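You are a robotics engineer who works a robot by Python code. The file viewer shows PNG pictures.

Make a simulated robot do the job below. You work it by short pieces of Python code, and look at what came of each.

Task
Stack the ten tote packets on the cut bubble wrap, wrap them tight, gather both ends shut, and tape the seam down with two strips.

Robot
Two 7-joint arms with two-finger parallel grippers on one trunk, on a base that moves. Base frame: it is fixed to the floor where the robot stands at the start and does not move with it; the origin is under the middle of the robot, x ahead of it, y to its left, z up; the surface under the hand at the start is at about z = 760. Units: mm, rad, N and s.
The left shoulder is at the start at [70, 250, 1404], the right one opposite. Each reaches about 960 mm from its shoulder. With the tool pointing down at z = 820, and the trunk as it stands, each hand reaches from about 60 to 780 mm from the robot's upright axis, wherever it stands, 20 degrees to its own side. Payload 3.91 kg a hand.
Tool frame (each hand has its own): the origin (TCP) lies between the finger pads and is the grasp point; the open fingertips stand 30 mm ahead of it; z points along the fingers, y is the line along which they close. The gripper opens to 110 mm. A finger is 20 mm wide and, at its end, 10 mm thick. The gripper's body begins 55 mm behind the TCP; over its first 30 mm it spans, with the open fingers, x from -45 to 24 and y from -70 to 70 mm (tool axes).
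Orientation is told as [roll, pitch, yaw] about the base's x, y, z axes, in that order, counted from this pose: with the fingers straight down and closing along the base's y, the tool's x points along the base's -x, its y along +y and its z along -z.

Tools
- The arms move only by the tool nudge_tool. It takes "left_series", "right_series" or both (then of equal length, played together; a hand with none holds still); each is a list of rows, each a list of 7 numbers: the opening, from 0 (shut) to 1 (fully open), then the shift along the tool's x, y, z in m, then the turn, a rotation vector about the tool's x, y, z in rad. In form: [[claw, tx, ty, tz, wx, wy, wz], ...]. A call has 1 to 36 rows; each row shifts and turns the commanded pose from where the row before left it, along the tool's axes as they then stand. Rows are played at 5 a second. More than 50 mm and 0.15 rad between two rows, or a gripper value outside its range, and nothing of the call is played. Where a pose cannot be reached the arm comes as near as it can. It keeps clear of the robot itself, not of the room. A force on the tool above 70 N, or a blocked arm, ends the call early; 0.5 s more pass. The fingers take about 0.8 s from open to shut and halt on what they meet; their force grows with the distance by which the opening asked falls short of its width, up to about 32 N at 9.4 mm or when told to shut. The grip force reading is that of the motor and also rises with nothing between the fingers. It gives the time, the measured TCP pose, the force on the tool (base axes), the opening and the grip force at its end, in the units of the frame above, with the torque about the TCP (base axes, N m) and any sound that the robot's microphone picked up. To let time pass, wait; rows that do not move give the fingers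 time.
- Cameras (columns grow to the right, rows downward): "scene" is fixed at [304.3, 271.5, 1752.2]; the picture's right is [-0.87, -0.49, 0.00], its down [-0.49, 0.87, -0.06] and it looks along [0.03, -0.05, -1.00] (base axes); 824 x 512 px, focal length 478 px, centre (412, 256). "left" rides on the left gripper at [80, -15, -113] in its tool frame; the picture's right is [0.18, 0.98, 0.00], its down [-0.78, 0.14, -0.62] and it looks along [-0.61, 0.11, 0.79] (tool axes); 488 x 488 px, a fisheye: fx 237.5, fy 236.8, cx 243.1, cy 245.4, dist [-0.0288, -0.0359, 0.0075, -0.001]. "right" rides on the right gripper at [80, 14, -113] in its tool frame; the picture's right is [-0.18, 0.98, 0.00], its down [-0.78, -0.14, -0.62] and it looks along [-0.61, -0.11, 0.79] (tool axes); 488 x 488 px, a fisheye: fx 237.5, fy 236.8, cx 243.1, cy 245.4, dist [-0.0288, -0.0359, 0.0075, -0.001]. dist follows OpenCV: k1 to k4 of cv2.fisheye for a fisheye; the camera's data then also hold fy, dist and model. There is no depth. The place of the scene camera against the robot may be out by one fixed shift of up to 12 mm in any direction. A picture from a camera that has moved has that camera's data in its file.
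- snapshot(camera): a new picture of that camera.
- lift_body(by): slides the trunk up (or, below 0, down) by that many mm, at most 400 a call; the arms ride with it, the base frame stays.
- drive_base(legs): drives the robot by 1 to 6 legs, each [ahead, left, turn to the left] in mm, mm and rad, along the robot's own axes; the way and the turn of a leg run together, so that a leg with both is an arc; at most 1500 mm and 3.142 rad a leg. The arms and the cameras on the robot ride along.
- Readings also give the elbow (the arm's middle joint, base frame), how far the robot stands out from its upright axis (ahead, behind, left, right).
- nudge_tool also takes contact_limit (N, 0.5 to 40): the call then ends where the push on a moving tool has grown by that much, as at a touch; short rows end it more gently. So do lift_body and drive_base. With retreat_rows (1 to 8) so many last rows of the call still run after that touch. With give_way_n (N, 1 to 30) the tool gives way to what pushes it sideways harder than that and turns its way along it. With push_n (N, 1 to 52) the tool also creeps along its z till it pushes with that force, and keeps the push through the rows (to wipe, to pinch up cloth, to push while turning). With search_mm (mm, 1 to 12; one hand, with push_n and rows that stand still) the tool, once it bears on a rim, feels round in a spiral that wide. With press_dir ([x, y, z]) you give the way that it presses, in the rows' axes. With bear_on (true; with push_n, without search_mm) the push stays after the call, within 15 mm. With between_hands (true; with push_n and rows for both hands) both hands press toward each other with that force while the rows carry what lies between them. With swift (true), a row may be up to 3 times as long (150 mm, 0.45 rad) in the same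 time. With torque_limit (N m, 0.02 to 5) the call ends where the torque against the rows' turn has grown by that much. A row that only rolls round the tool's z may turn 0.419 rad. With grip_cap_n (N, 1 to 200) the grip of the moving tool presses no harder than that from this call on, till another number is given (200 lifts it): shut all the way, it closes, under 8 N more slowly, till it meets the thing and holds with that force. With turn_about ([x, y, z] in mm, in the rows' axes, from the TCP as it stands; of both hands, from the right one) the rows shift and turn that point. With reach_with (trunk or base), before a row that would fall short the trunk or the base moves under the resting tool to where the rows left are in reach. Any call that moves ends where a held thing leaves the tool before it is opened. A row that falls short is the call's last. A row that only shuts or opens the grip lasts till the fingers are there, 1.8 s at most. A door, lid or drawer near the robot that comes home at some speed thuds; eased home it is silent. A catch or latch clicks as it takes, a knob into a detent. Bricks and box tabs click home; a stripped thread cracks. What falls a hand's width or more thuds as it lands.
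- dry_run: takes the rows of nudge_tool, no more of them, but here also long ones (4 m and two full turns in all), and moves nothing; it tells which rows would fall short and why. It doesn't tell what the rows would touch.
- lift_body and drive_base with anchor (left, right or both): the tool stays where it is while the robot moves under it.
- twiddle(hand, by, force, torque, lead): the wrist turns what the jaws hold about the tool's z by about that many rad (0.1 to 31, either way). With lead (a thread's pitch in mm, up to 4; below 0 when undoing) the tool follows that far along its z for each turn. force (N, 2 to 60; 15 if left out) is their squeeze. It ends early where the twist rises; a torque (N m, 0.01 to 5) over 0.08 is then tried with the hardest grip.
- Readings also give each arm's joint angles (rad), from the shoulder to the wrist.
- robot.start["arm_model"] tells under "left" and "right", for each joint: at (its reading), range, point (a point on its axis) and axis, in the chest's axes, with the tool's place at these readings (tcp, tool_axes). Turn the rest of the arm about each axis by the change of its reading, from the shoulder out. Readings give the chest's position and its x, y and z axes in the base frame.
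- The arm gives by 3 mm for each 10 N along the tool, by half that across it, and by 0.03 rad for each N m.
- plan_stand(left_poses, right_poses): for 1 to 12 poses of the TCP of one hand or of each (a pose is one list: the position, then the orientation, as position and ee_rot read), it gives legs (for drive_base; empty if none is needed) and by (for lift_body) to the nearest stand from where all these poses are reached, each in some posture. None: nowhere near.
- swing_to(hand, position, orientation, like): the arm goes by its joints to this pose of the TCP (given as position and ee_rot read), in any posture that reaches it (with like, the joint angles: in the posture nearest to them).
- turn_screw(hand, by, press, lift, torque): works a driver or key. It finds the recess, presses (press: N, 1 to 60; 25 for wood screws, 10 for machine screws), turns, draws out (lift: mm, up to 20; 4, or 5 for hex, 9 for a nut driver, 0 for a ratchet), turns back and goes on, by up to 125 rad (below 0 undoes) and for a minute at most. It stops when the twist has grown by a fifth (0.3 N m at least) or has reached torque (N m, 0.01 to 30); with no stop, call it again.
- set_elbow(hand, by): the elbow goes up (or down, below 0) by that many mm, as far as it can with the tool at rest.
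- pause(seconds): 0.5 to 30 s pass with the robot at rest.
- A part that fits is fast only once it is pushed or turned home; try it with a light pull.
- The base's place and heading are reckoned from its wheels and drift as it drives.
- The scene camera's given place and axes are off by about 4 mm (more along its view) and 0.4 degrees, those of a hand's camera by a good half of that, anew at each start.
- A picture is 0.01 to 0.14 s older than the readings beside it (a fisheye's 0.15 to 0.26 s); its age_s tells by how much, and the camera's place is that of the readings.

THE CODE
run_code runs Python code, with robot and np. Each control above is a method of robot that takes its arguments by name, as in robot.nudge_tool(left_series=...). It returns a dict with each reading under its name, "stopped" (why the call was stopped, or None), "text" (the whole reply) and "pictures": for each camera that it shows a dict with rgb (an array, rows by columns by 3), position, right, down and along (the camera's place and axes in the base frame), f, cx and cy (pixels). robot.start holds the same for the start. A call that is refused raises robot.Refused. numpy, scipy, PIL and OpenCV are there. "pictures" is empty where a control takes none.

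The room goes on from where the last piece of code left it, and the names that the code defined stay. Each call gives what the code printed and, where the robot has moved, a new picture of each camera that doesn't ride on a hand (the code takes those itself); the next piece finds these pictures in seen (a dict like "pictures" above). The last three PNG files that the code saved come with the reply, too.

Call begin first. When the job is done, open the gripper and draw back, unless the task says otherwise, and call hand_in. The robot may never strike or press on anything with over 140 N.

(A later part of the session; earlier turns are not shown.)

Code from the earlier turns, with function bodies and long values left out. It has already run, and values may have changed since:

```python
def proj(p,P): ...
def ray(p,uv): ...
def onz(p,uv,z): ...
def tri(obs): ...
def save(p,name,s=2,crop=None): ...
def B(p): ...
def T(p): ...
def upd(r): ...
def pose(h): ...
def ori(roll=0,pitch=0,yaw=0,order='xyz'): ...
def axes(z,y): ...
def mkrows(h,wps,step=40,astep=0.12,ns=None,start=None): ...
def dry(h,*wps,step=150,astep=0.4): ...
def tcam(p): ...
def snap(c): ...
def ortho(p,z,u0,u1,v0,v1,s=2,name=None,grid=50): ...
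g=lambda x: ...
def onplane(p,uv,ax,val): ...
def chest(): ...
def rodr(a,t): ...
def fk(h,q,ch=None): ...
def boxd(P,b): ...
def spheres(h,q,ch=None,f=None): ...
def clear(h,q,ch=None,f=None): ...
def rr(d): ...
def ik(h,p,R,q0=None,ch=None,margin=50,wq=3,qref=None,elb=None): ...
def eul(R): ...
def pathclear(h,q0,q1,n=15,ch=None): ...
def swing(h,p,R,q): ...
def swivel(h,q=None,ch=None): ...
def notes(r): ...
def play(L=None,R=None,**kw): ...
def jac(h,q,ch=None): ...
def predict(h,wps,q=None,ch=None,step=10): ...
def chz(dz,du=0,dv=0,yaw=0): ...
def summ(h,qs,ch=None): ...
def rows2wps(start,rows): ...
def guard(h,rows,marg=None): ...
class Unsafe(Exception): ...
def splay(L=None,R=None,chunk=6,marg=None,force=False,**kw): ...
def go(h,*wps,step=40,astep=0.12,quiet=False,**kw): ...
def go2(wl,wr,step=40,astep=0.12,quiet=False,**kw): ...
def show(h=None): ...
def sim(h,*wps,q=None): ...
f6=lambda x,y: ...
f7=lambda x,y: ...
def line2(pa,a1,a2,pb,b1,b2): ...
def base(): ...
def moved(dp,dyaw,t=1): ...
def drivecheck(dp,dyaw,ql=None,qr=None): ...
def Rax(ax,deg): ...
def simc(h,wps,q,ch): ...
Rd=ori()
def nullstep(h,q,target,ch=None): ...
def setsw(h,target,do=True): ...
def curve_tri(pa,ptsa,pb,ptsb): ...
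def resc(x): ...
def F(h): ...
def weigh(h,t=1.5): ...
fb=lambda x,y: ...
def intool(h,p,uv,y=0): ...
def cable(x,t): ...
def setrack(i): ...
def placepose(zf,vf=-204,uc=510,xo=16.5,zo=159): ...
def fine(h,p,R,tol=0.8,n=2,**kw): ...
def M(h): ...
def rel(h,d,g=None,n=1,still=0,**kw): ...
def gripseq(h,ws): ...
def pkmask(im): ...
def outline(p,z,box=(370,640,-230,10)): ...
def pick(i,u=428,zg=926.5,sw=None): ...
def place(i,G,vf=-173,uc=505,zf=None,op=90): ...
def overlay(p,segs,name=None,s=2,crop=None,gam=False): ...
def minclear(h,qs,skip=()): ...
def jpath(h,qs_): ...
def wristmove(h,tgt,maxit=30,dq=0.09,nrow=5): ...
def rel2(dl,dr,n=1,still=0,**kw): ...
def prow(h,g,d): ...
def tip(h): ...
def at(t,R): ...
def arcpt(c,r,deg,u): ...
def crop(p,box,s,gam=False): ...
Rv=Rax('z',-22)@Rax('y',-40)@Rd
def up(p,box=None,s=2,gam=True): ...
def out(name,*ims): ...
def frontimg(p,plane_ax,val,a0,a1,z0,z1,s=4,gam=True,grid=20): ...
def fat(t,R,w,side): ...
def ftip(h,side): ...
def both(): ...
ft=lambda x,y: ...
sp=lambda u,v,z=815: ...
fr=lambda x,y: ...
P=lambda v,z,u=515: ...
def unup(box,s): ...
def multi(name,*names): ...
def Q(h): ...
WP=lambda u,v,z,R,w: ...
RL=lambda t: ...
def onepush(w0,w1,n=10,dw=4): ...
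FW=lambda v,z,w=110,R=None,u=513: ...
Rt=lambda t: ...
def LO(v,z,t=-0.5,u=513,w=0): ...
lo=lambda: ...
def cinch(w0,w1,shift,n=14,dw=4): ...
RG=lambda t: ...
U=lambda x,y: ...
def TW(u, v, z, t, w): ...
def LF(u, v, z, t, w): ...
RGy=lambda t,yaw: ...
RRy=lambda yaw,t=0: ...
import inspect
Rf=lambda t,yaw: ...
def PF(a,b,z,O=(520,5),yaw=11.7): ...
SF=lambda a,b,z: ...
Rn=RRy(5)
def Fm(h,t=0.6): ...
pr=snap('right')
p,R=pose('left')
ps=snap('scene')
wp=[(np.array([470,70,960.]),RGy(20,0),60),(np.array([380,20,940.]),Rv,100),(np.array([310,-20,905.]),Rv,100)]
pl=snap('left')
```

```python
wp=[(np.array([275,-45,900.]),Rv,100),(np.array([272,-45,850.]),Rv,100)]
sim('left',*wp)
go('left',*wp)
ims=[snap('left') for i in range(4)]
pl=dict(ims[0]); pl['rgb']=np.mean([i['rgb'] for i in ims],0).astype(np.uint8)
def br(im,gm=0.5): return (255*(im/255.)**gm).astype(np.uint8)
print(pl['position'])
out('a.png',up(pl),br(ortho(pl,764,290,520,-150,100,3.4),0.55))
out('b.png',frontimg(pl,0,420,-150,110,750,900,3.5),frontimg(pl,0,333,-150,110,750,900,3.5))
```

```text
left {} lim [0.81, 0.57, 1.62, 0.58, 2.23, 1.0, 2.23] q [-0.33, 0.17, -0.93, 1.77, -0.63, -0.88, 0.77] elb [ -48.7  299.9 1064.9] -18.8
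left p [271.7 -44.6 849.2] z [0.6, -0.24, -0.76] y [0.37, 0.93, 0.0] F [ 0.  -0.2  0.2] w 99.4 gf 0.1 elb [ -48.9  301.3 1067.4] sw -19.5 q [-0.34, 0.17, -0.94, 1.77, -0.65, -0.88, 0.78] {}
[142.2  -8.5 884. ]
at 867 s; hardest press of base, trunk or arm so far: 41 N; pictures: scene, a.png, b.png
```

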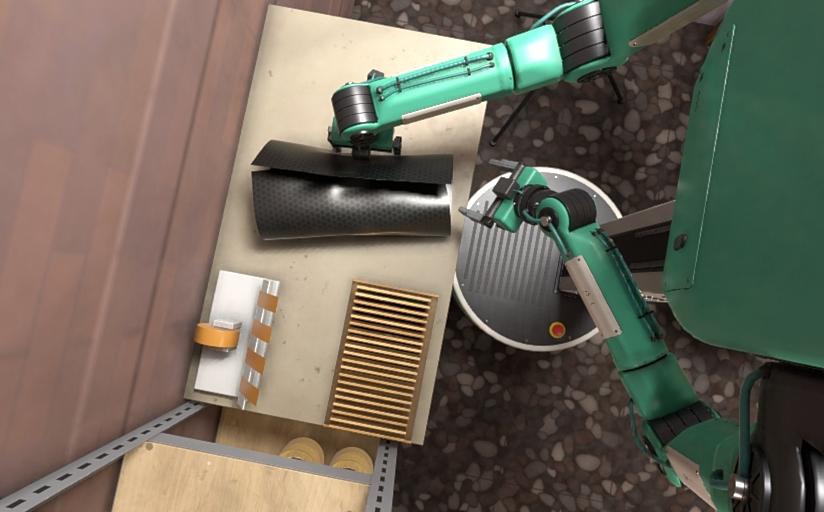

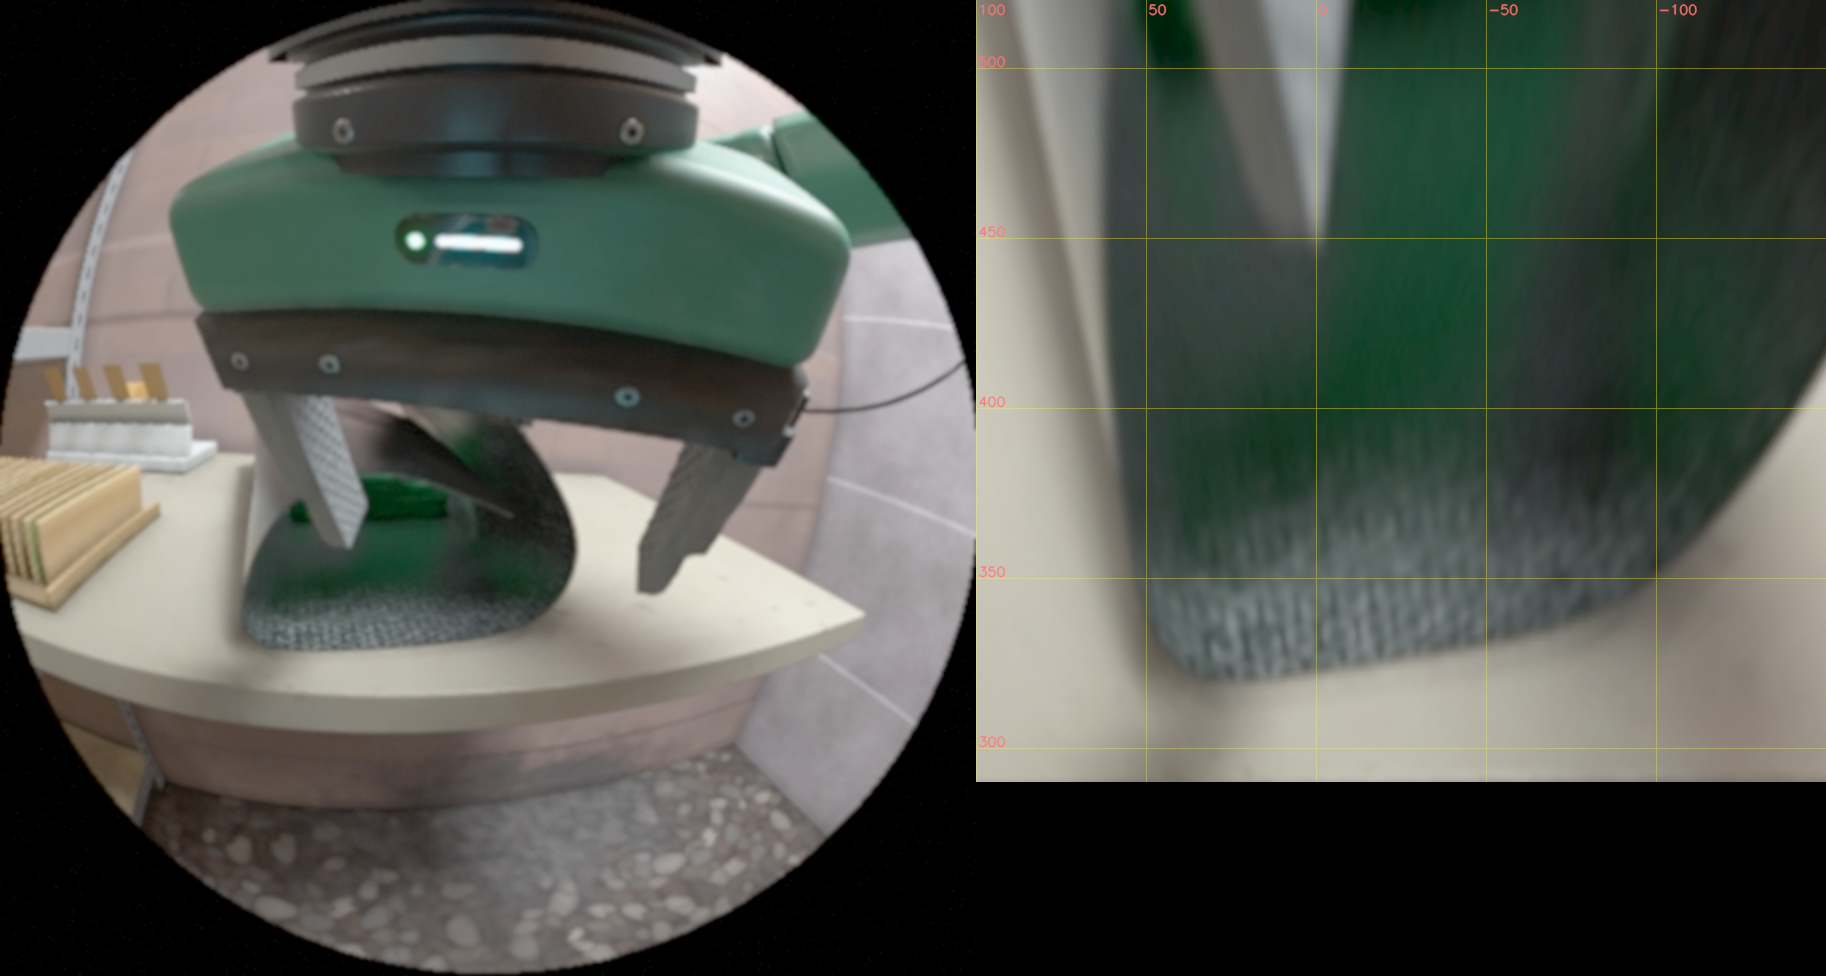

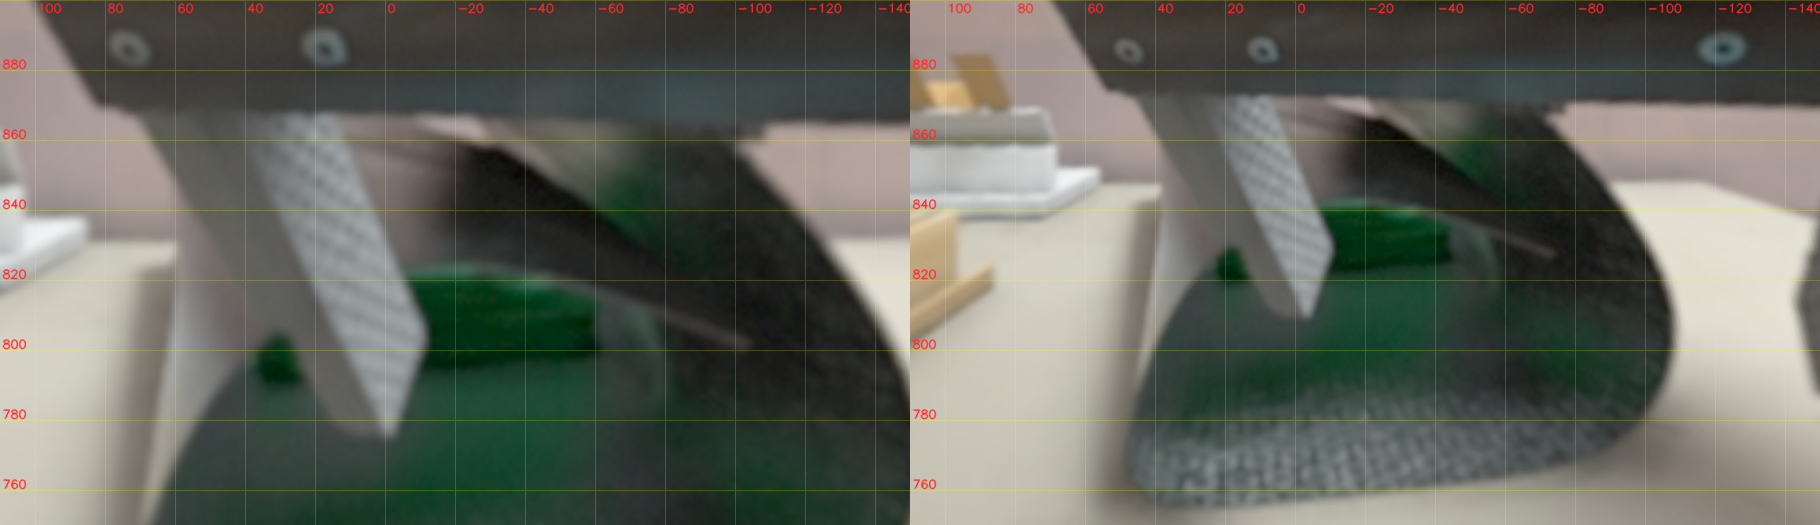

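```python
plA=pl
Rv2=Rax('z',18)@Rv
wp=[(np.array([268,-25,835.]),Rv2,110)]
sim('left',*wp)
go('left',*wp)
def avg(c,n=4):
    ims=[snap(c) for i in range(n)]
    p=dict(ims[0]); p['rgb']=np.mean([i['rgb'] for i in ims],0).astype(np.uint8); return p
pl=avg('left'); plB=pl
print(pl['position'])
out('a.png',up(pl),br(ortho(pl,764,290,600,-150,130,3),0.55))
out('b.png',br(frontimg(pl,0,505,-150,130,750,900,3.3),0.7),br(frontimg(plA,0,505,-150,130,750,900,3.3),0.7))
```

```text
left {} lim [0.72, 0.46, 1.63, 0.75, 1.98, 1.08, 1.96] q [-0.43, 0.06, -0.83, 1.7, -0.88, -0.92, 1.04] elb [ -85.7  257.  1074.4] -31.7
left p [268.8 -26.1 835.4] z [0.64, -0.05, -0.77] y [0.07, 1.0, 0.0] F [-0.3  0.1  0.1] w 110.1 gf 0.1 elb [ -90.   255.9 1077.2] sw -32.9 q [-0.44, 0.05, -0.83, 1.7, -0.89, -0.92, 1.03] {}
[132.8 -31.1 872.3]
at 868 s; hardest press of base, trunk or arm so far: 41 N; pictures: scene, a.png, b.png
```

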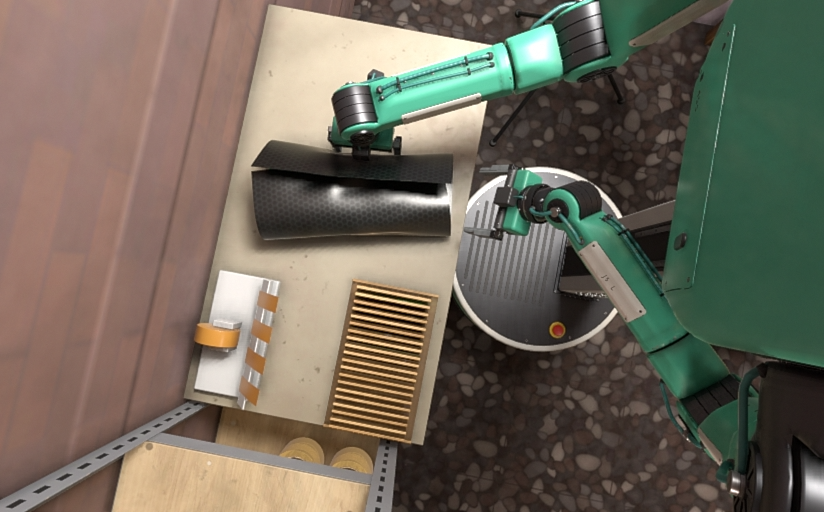

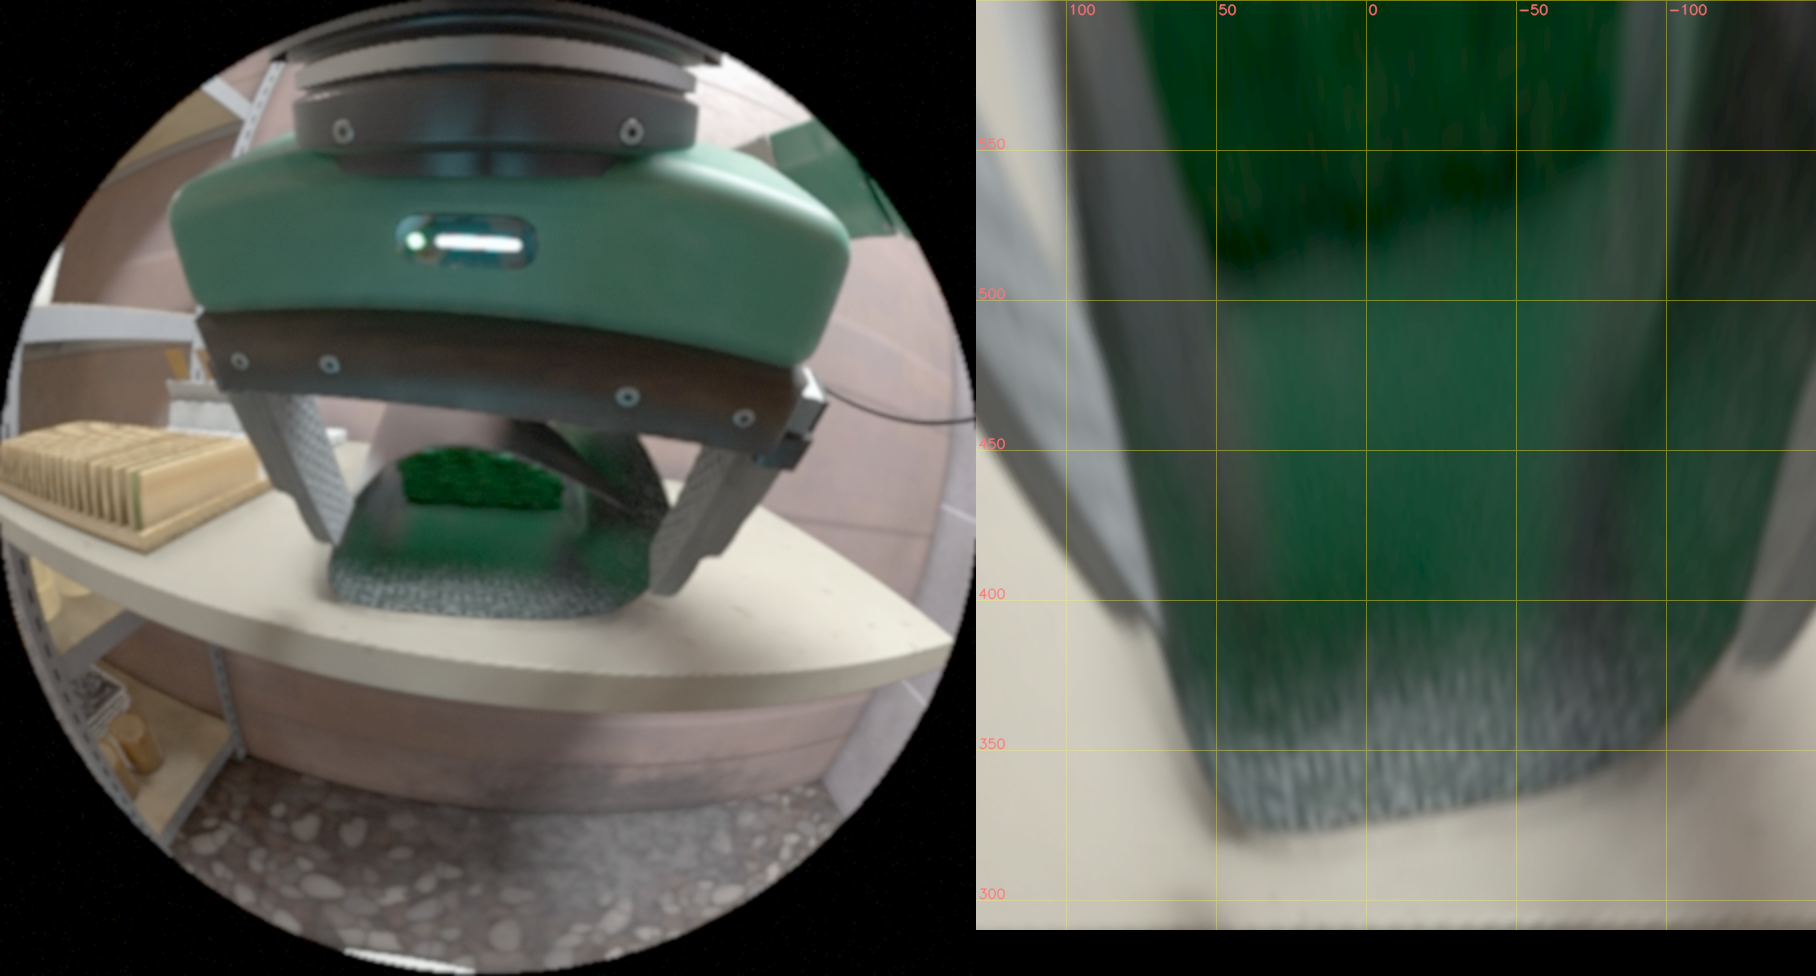

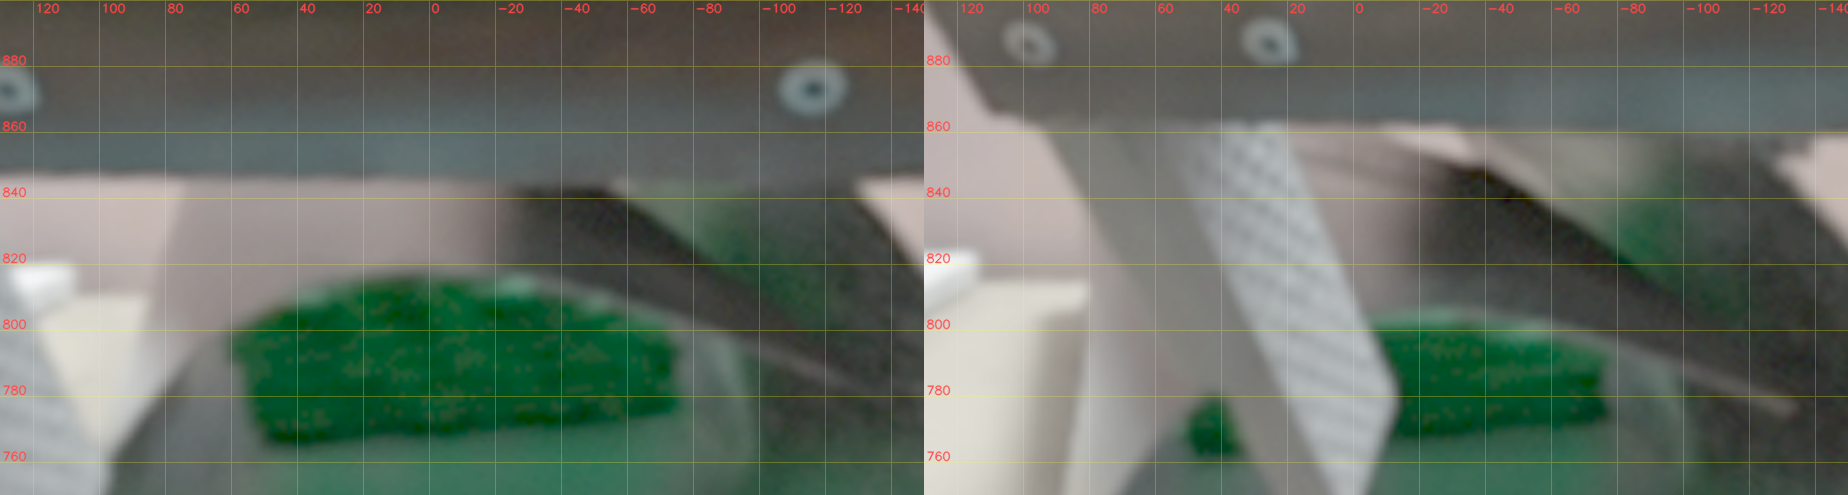

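```python
go('right',(SF(0,-36,803),Rn,110),(SF(-45,-42,803),Rn,110),step=15)
R8=Rax('z',8)@Rd
wp=[(np.array([270,-20,930.]),Rv2,110),(np.array([400,60,990.]),R8,60),(np.array([660,70,975.]),R8,100)]
sim('left',*wp)
go('left',*wp)
pl=avg('left',2); plA=pl; ps=snap('scene')
out('a.png',up(pl),ortho(ps,835,250,800,-250,250,1.7))
```

```text
right p [ 479.4 -126.4  803. ] z [0.0, 0.0, -1.0] y [-1.0, -0.09, -0.0] F [ 0.2 -0.3  0.2] w 109.5 gf 0.0 elb [ 141.  -277.5 1050.3] sw 11.6 q [0.14, 0.09, -0.46, 1.38, 0.14, -1.47, -1.22] {'soft': 71}
left {'wall': 98} lim [0.67, 0.18, 1.71, 0.45, 1.97, 0.03, 1.97] q [0.59, -0.22, -0.15, 1.09, -0.1, -1.72, 0.37] elb [ 301.5  157.8 1131.5] -6.0
Traceback (most recent call last):
  File "code190", line 5, in <module>
    go('left',*wp)
    ~~^^^^^^^^^^^^
  File "code17", line 39, in go
    r=splay(L=rows,**kw) if h=='left' else splay(R=rows,**kw)
      ~~~~~^^^^^^^^^^^^^
  File "code17", line 32, in splay
    if bad: raise Unsafe(f'{h} at row {i}/{n}: {bad}')
            ^^^^^^^^^^^^^^^^^^^^^^^^^^^^^^^^^^^^^^^^^^
Unsafe: left at row 6/17: {'lim': [0.81, 0.18, 1.88, 0.45, 2.41, 0.03, 2.41]}
at 872 s; hardest press of base, trunk or arm so far: 41 N; pictures: scene
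```

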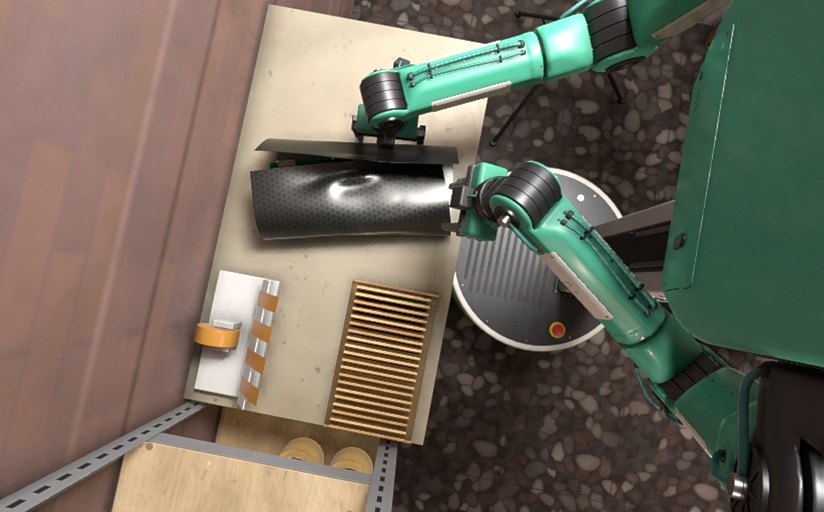

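```python
show('left')
wp=[(np.array([420,60,975.]),Rf(15,8),60),(np.array([680,70,960.]),Rf(10,8),100)]
sim('left',*wp)
go('left',*wp)
pl=avg('left',2); plA=pl; ps=snap('scene')
out('a.png',up(pl),ortho(ps,835,250,800,-250,250,1.7))
```

```text
left p [328.1  14.2 956.1] z [0.39, -0.01, -0.92] y [-0.02, 1.0, -0.02] F [ 0.8 -0.5 -0.6] w 59.6 gf 0.1 elb [ -51.8  220.  1067.7] sw -20.2 q [-0.34, -0.04, -0.68, 2.07, -0.45, -1.47, 0.59] {}
left {'wall': 94} lim [0.81, 0.21, 1.88, 0.45, 2.41, 0.31, 2.41] q [0.56, -0.19, -0.22, 1.11, -0.11, -1.54, 0.42] elb [ 292.2  168.  1121. ] -2.7
left p [679.9  72.5 958.6] z [0.17, 0.02, -0.98] y [-0.14, 0.99, -0.0] F [-0.4  0.3 -1. ] w 99.5 gf 0.0 elb [ 289.1  174.7 1117.2] sw -2.0 q [0.54, -0.18, -0.23, 1.15, -0.1, -1.55, 0.42] {}
at 876 s; hardest press of base, trunk or arm so far: 41 N; pictures: scene, a.png
```

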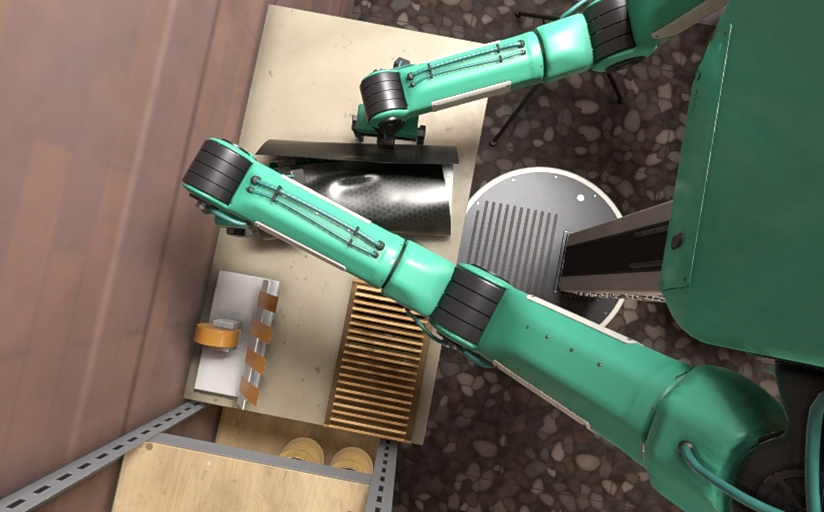

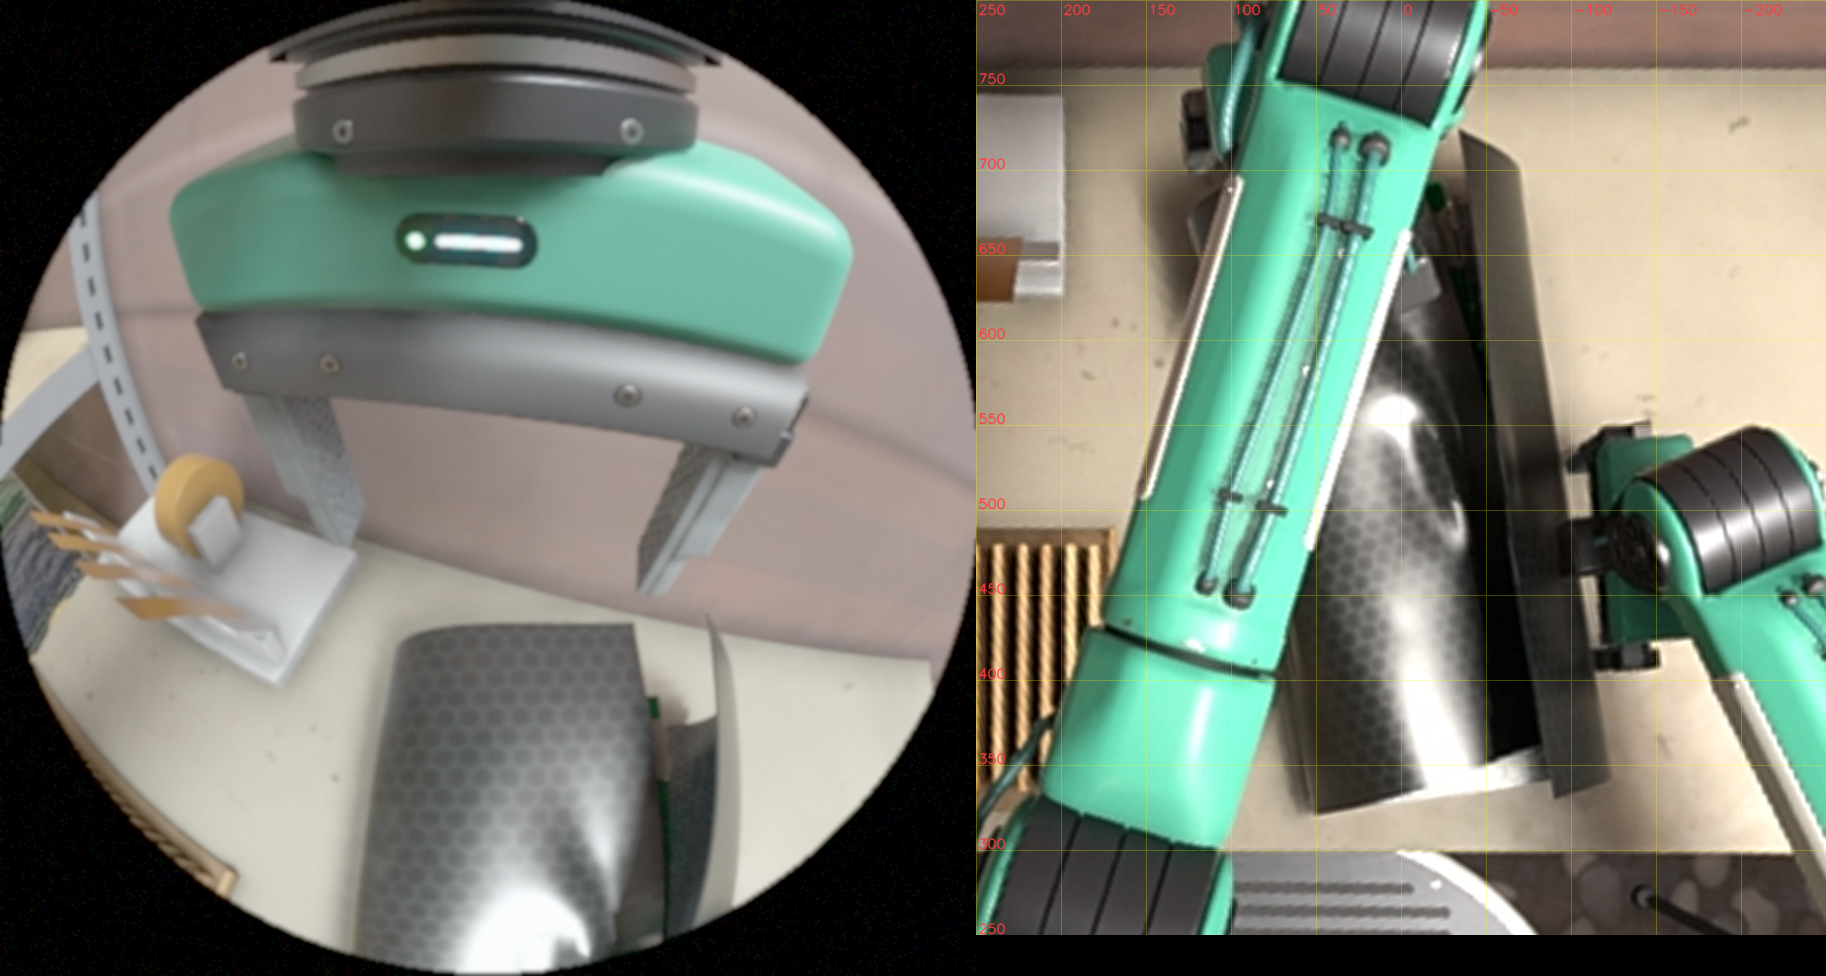

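```python
wp=[(np.array([735,20,965.]),Rf(8,8),40)]
sim('left',*wp)
go('left',*wp)
pl=avg('left',3); plB=pl; ps=snap('scene')
out('a.png',up(pl),br(ortho(plB,832,520,780,-110,150,3.4),0.6))
out('b.png',br(ortho(plA,832,520,780,-110,150,3.4),0.6),br(ortho(ps,832,520,780,-110,150,3.4),0.6))
```

```text
left {'wall': 37} lim [1.69, 0.13, 2.34, 0.65, 2.76, 0.46, 2.52] q [0.8, -0.27, -0.21, 0.69, -0.09, -1.4, 0.48] elb [ 361.   138.8 1190.6] -1.8
left p [731.1  19.3 968.1] z [0.14, 0.02, -0.99] y [-0.14, 0.99, -0.0] F [ 0.4 -0.1  0. ] w 39.6 gf 0.1 elb [ 351.1  141.6 1180.5] sw -2.2 q [0.77, -0.27, -0.22, 0.75, -0.1, -1.43, 0.49] {'wall': 45}
at 877 s; hardest press of base, trunk or arm so far: 41 N; pictures: scene, a.png, b.png
```

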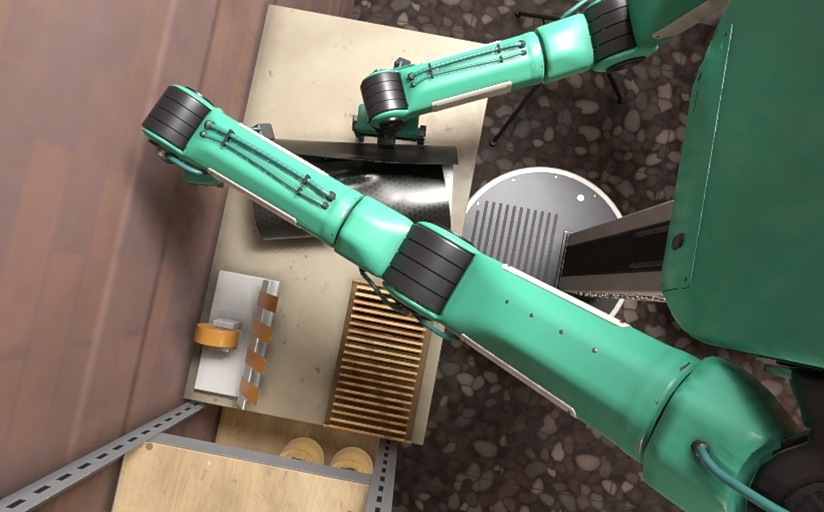

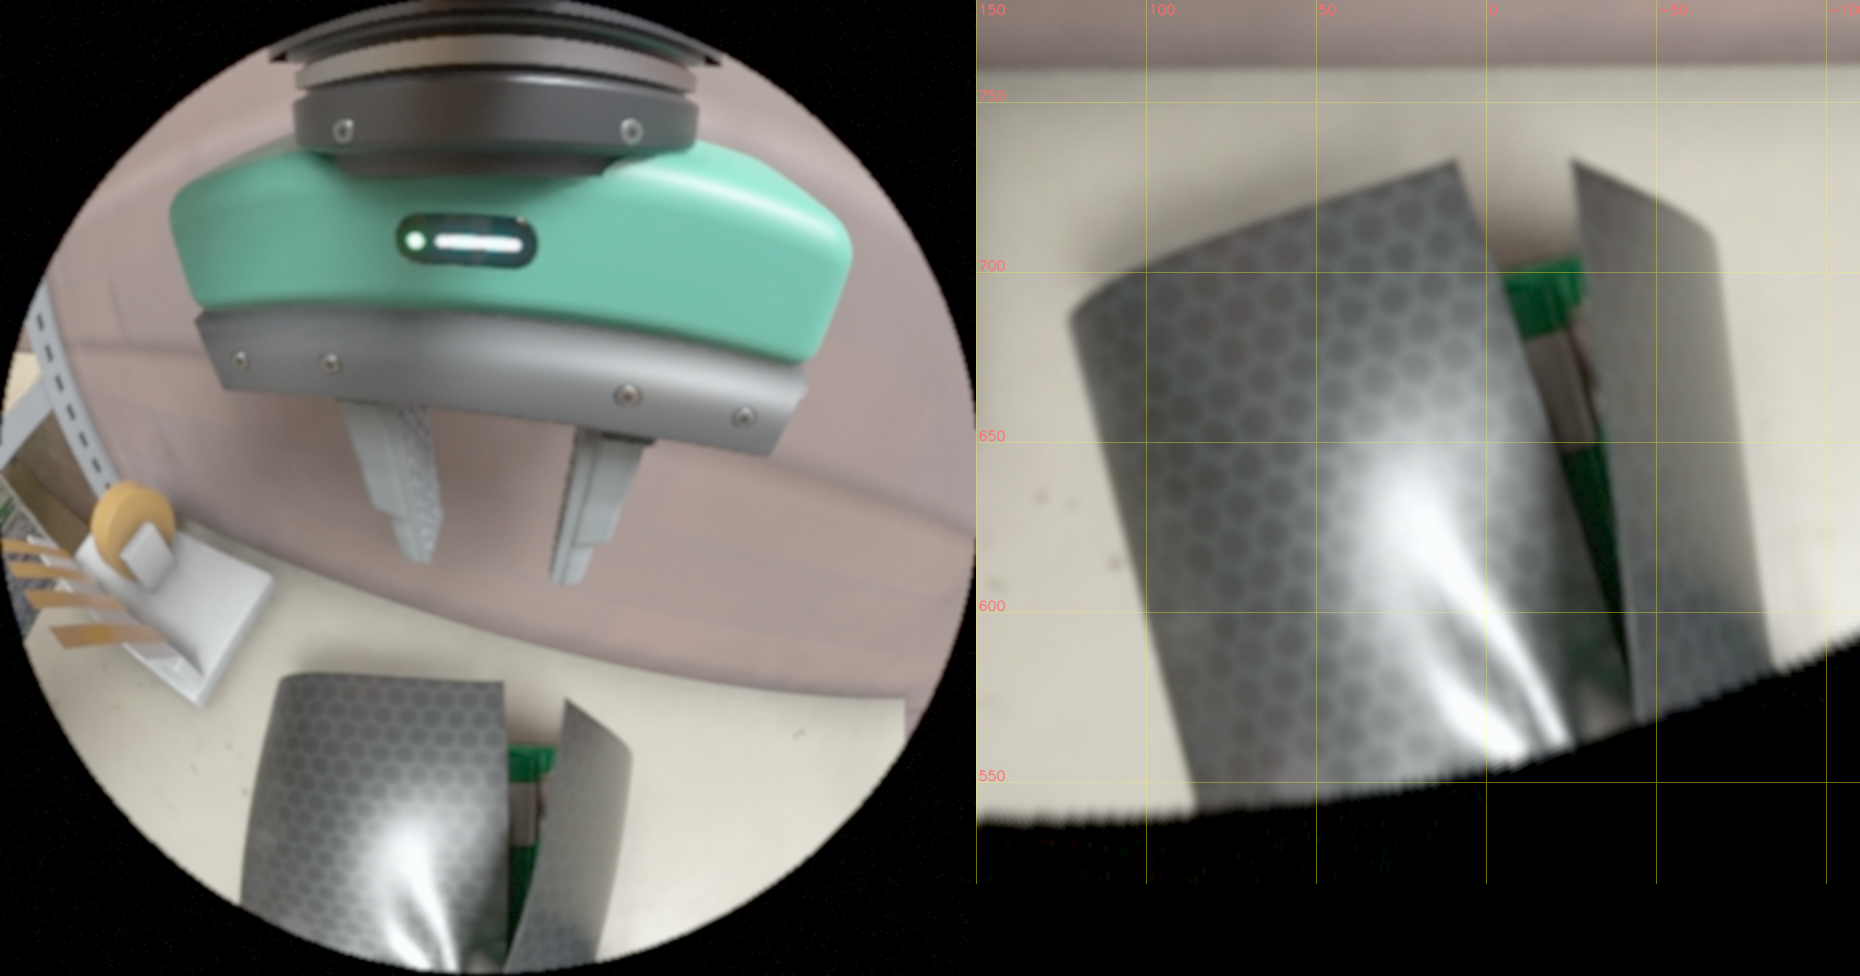

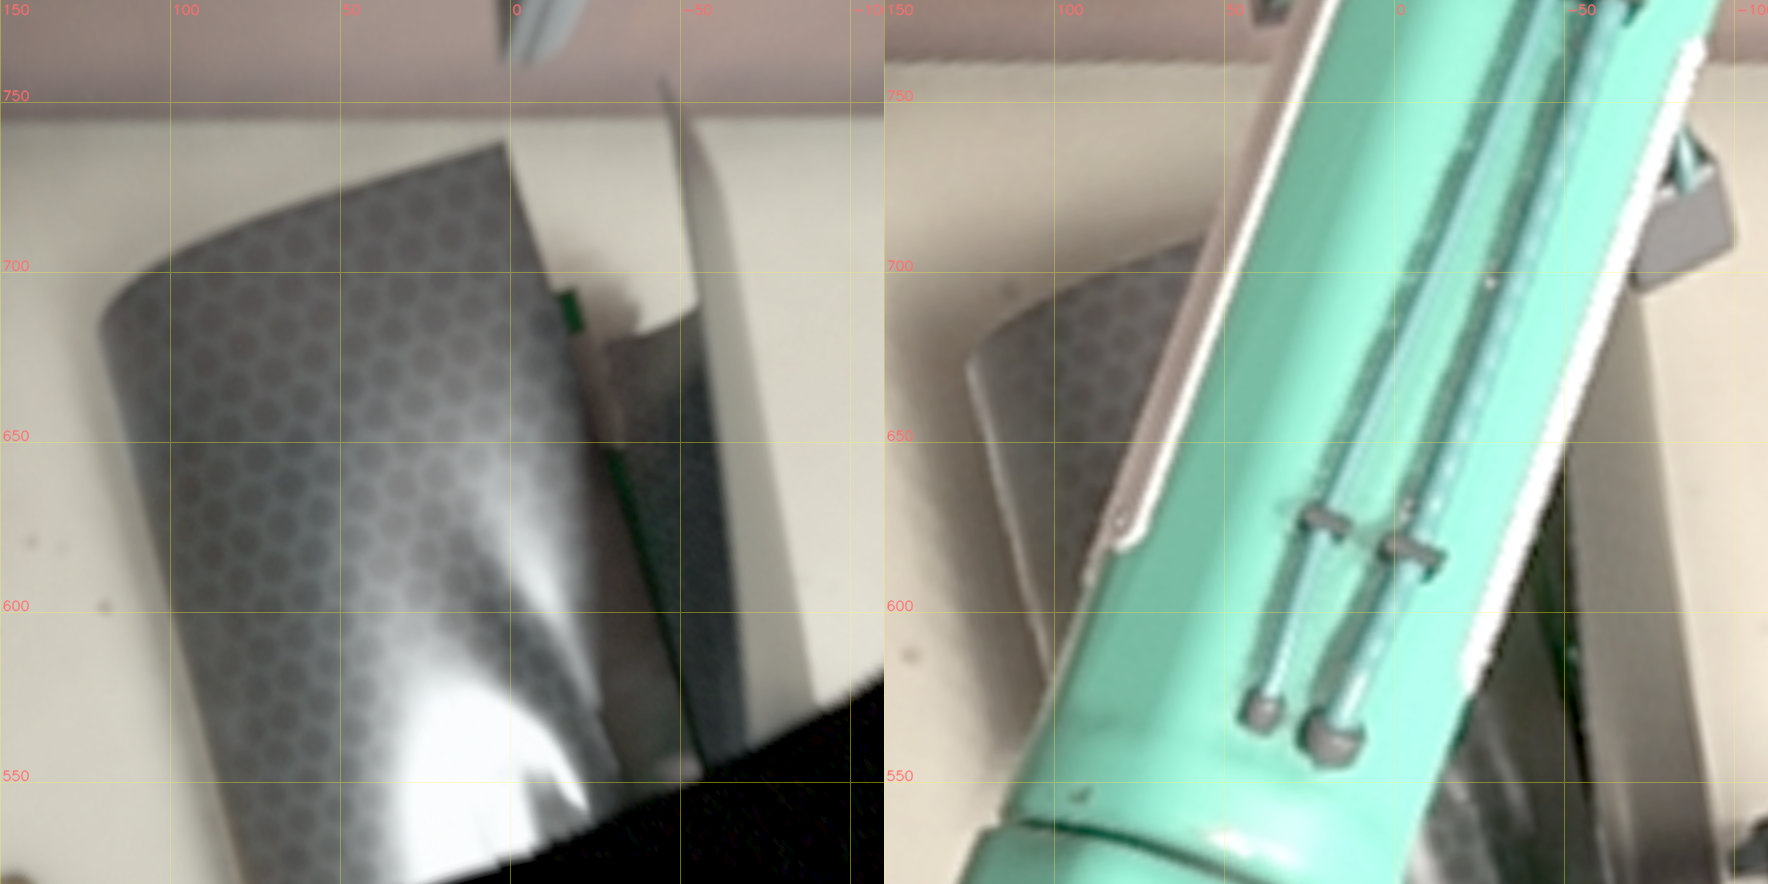

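```python
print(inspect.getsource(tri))
for n,a,b in [('inner',(633,625),(503,682)),('outer',(708,615),(567,699)),('label',(660,718),(540,781))]:
    print(n,tri(plA,U(*a),plB,U(*b)))
print(onz(plA,U(716,716),765),onz(plA,U(690,725),763),onz(plA,U(670,727),763))
print(plA['position'],plB['position'])
out('a.png',br(up(plA,(100,0,220,200),5),0.7),br(up(plB,(160,0,280,200),5),0.7))
```

```text
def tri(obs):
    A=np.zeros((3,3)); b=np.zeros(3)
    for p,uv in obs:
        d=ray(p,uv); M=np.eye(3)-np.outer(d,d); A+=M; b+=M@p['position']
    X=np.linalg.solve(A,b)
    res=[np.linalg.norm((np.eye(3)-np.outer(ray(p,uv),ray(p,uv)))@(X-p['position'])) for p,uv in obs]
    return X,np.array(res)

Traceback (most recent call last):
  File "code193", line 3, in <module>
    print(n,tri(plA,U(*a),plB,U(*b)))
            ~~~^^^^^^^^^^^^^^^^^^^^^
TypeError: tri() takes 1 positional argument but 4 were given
at 877 s; hardest press of base, trunk or arm so far: 41 N; pictures: none, as the robot has not moved
```

```python
for n,a,b in [('inner',(633,625),(503,682)),('outer',(708,615),(567,699)),('label',(660,718),(540,781))]:
    print(n,tri([(plA,U(*a)),(plB,U(*b))]))
print(onz(plA,U(716,716),765),onz(plA,U(690,725),763),onz(plA,U(670,727),763))
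print(plA['position'],plB['position'])
out('a.png',br(up(plA,(100,0,220,200),5),0.7),br(up(plB,(160,0,280,200),5),0.7))
```

```text
inner (array([723.4,   7.5, 854.8]), array([1., 1.]))
outer (array([709.1, -20.2, 893.7]), array([0.6, 0.6]))
label (array([687.3, -24.5, 823. ]), array([0.4, 0.4]))
[721.9 -84.  765. ] [712.8 -65.2 763. ] [708.8 -50.5 763. ]
[ 583.3   45.6 1057.2] [ 638.    -8.  1068.5]
at 877 s; hardest press of base, trunk or arm so far: 41 N; pictures: a.png
```

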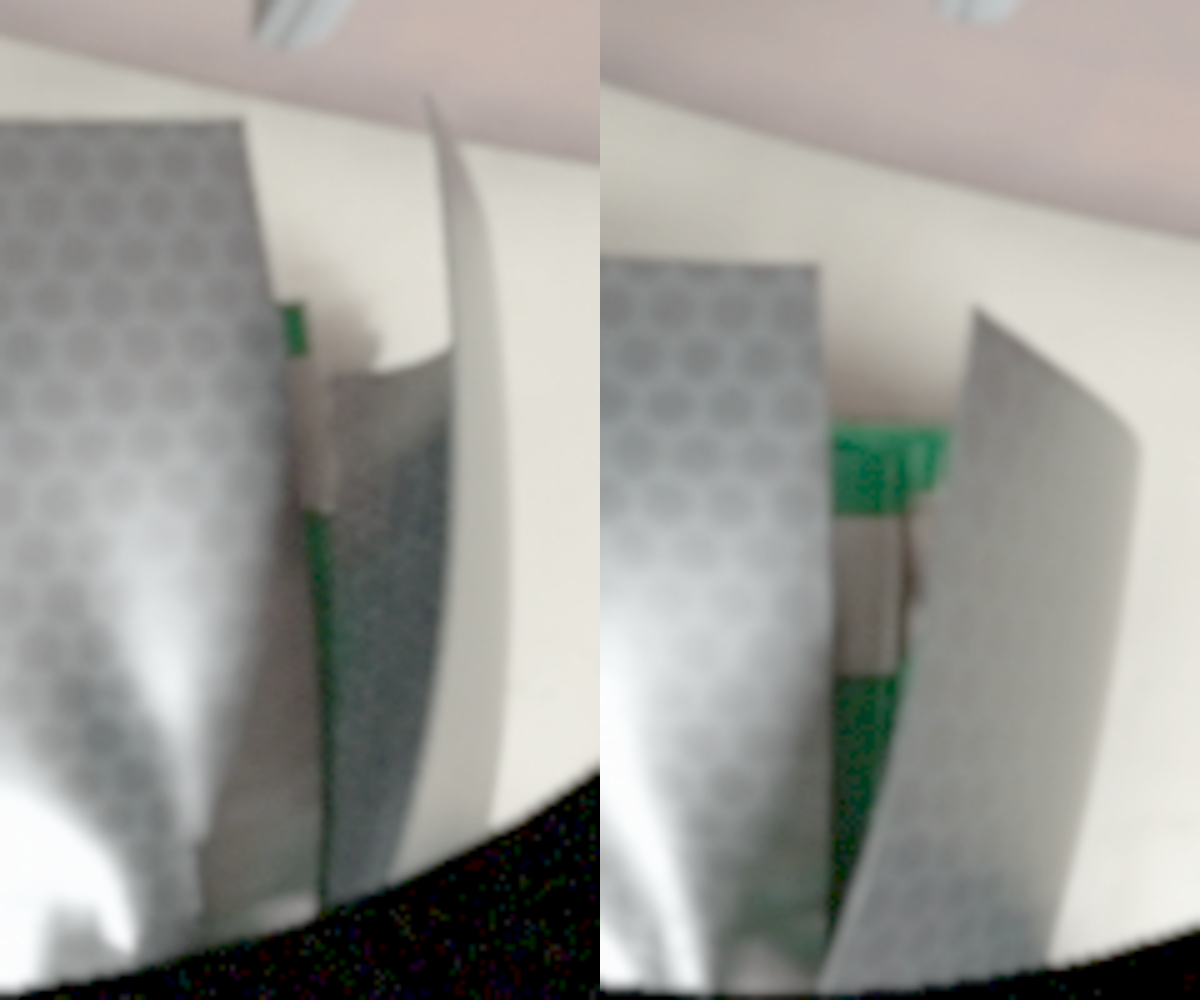

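```python
RLf=Rax('z',5-90)@Rd
wl=[(np.array([640,110,950.]),Rax('z',-40)@Rd,110),(SF(68,212,900),RLf,110),(SF(68,212,801),RLf,110)]
sim('left',*wl)
wr=[(SF(68,-42,803),Rn,110),(SF(68,-15,800),Rn,110)]
sim('right',*wr)
go('left',*wl[:2])
go('right',*wr,step=20)
fine('right',wr[-1][0],Rn)
go('left',wl[2]); fine('left',wl[2][0],RLf)
pl=snap('left'); ps=snap('scene')
out('a.png',up(pl),ortho(ps,835,250,800,-250,250,1.7))
```

```text
left {'wall': 45, 'rack': 90, 'divid': 90, 'tape': 40} lim [1.54, 0.13, 2.0, 0.72, 2.53, 0.3, 1.95] q [0.4, 0.11, -0.56, 1.07, 0.3, -1.37, -1.05] elb [ 241.1  280.9 1083.5] 23.0
right {'soft': 70, 'soft2': 91} lim [1.29, 0.36, 2.11, 0.88, 2.68, 0.54, 1.71] q [0.45, -0.05, -0.45, 0.92, 0.16, -1.35, -1.26] elb [ 258.9 -224.4 1091.2] 11.3
left p [572.1 136.4 899.9] z [0.0, 0.01, -1.0] y [1.0, 0.09, 0.0] F [0.9 0.3 0.8] w 110.0 gf 0.0 elb [ 236.8  304.  1080.5] sw 23.4 q [0.39, 0.16, -0.55, 1.37, 0.32, -1.64, -1.0] {}
right p [589.4 -89.2 799.5] z [-0.0, -0.0, -1.0] y [-1.0, -0.09, 0.0] F [-0.6 -0.3  1. ] w 109.5 gf 0.7 elb [ 256.4 -226.8 1090.6] sw 12.0 q [0.44, -0.04, -0.46, 0.94, 0.16, -1.35, -1.25] {'soft': 73}
left p [568.7 136.7 800.4] z [-0.0, -0.0, -1.0] y [1.0, 0.08, -0.0] F [-0.3  0.4  0.4] w 110.0 gf 0.0 elb [ 239.   286.5 1082.2] sw 23.5 q [0.39, 0.12, -0.57, 1.09, 0.31, -1.38, -1.04] {'tape': 43}
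at 888 s; hardest press of base, trunk or arm so far: 41 N; pictures: scene, a.png
```

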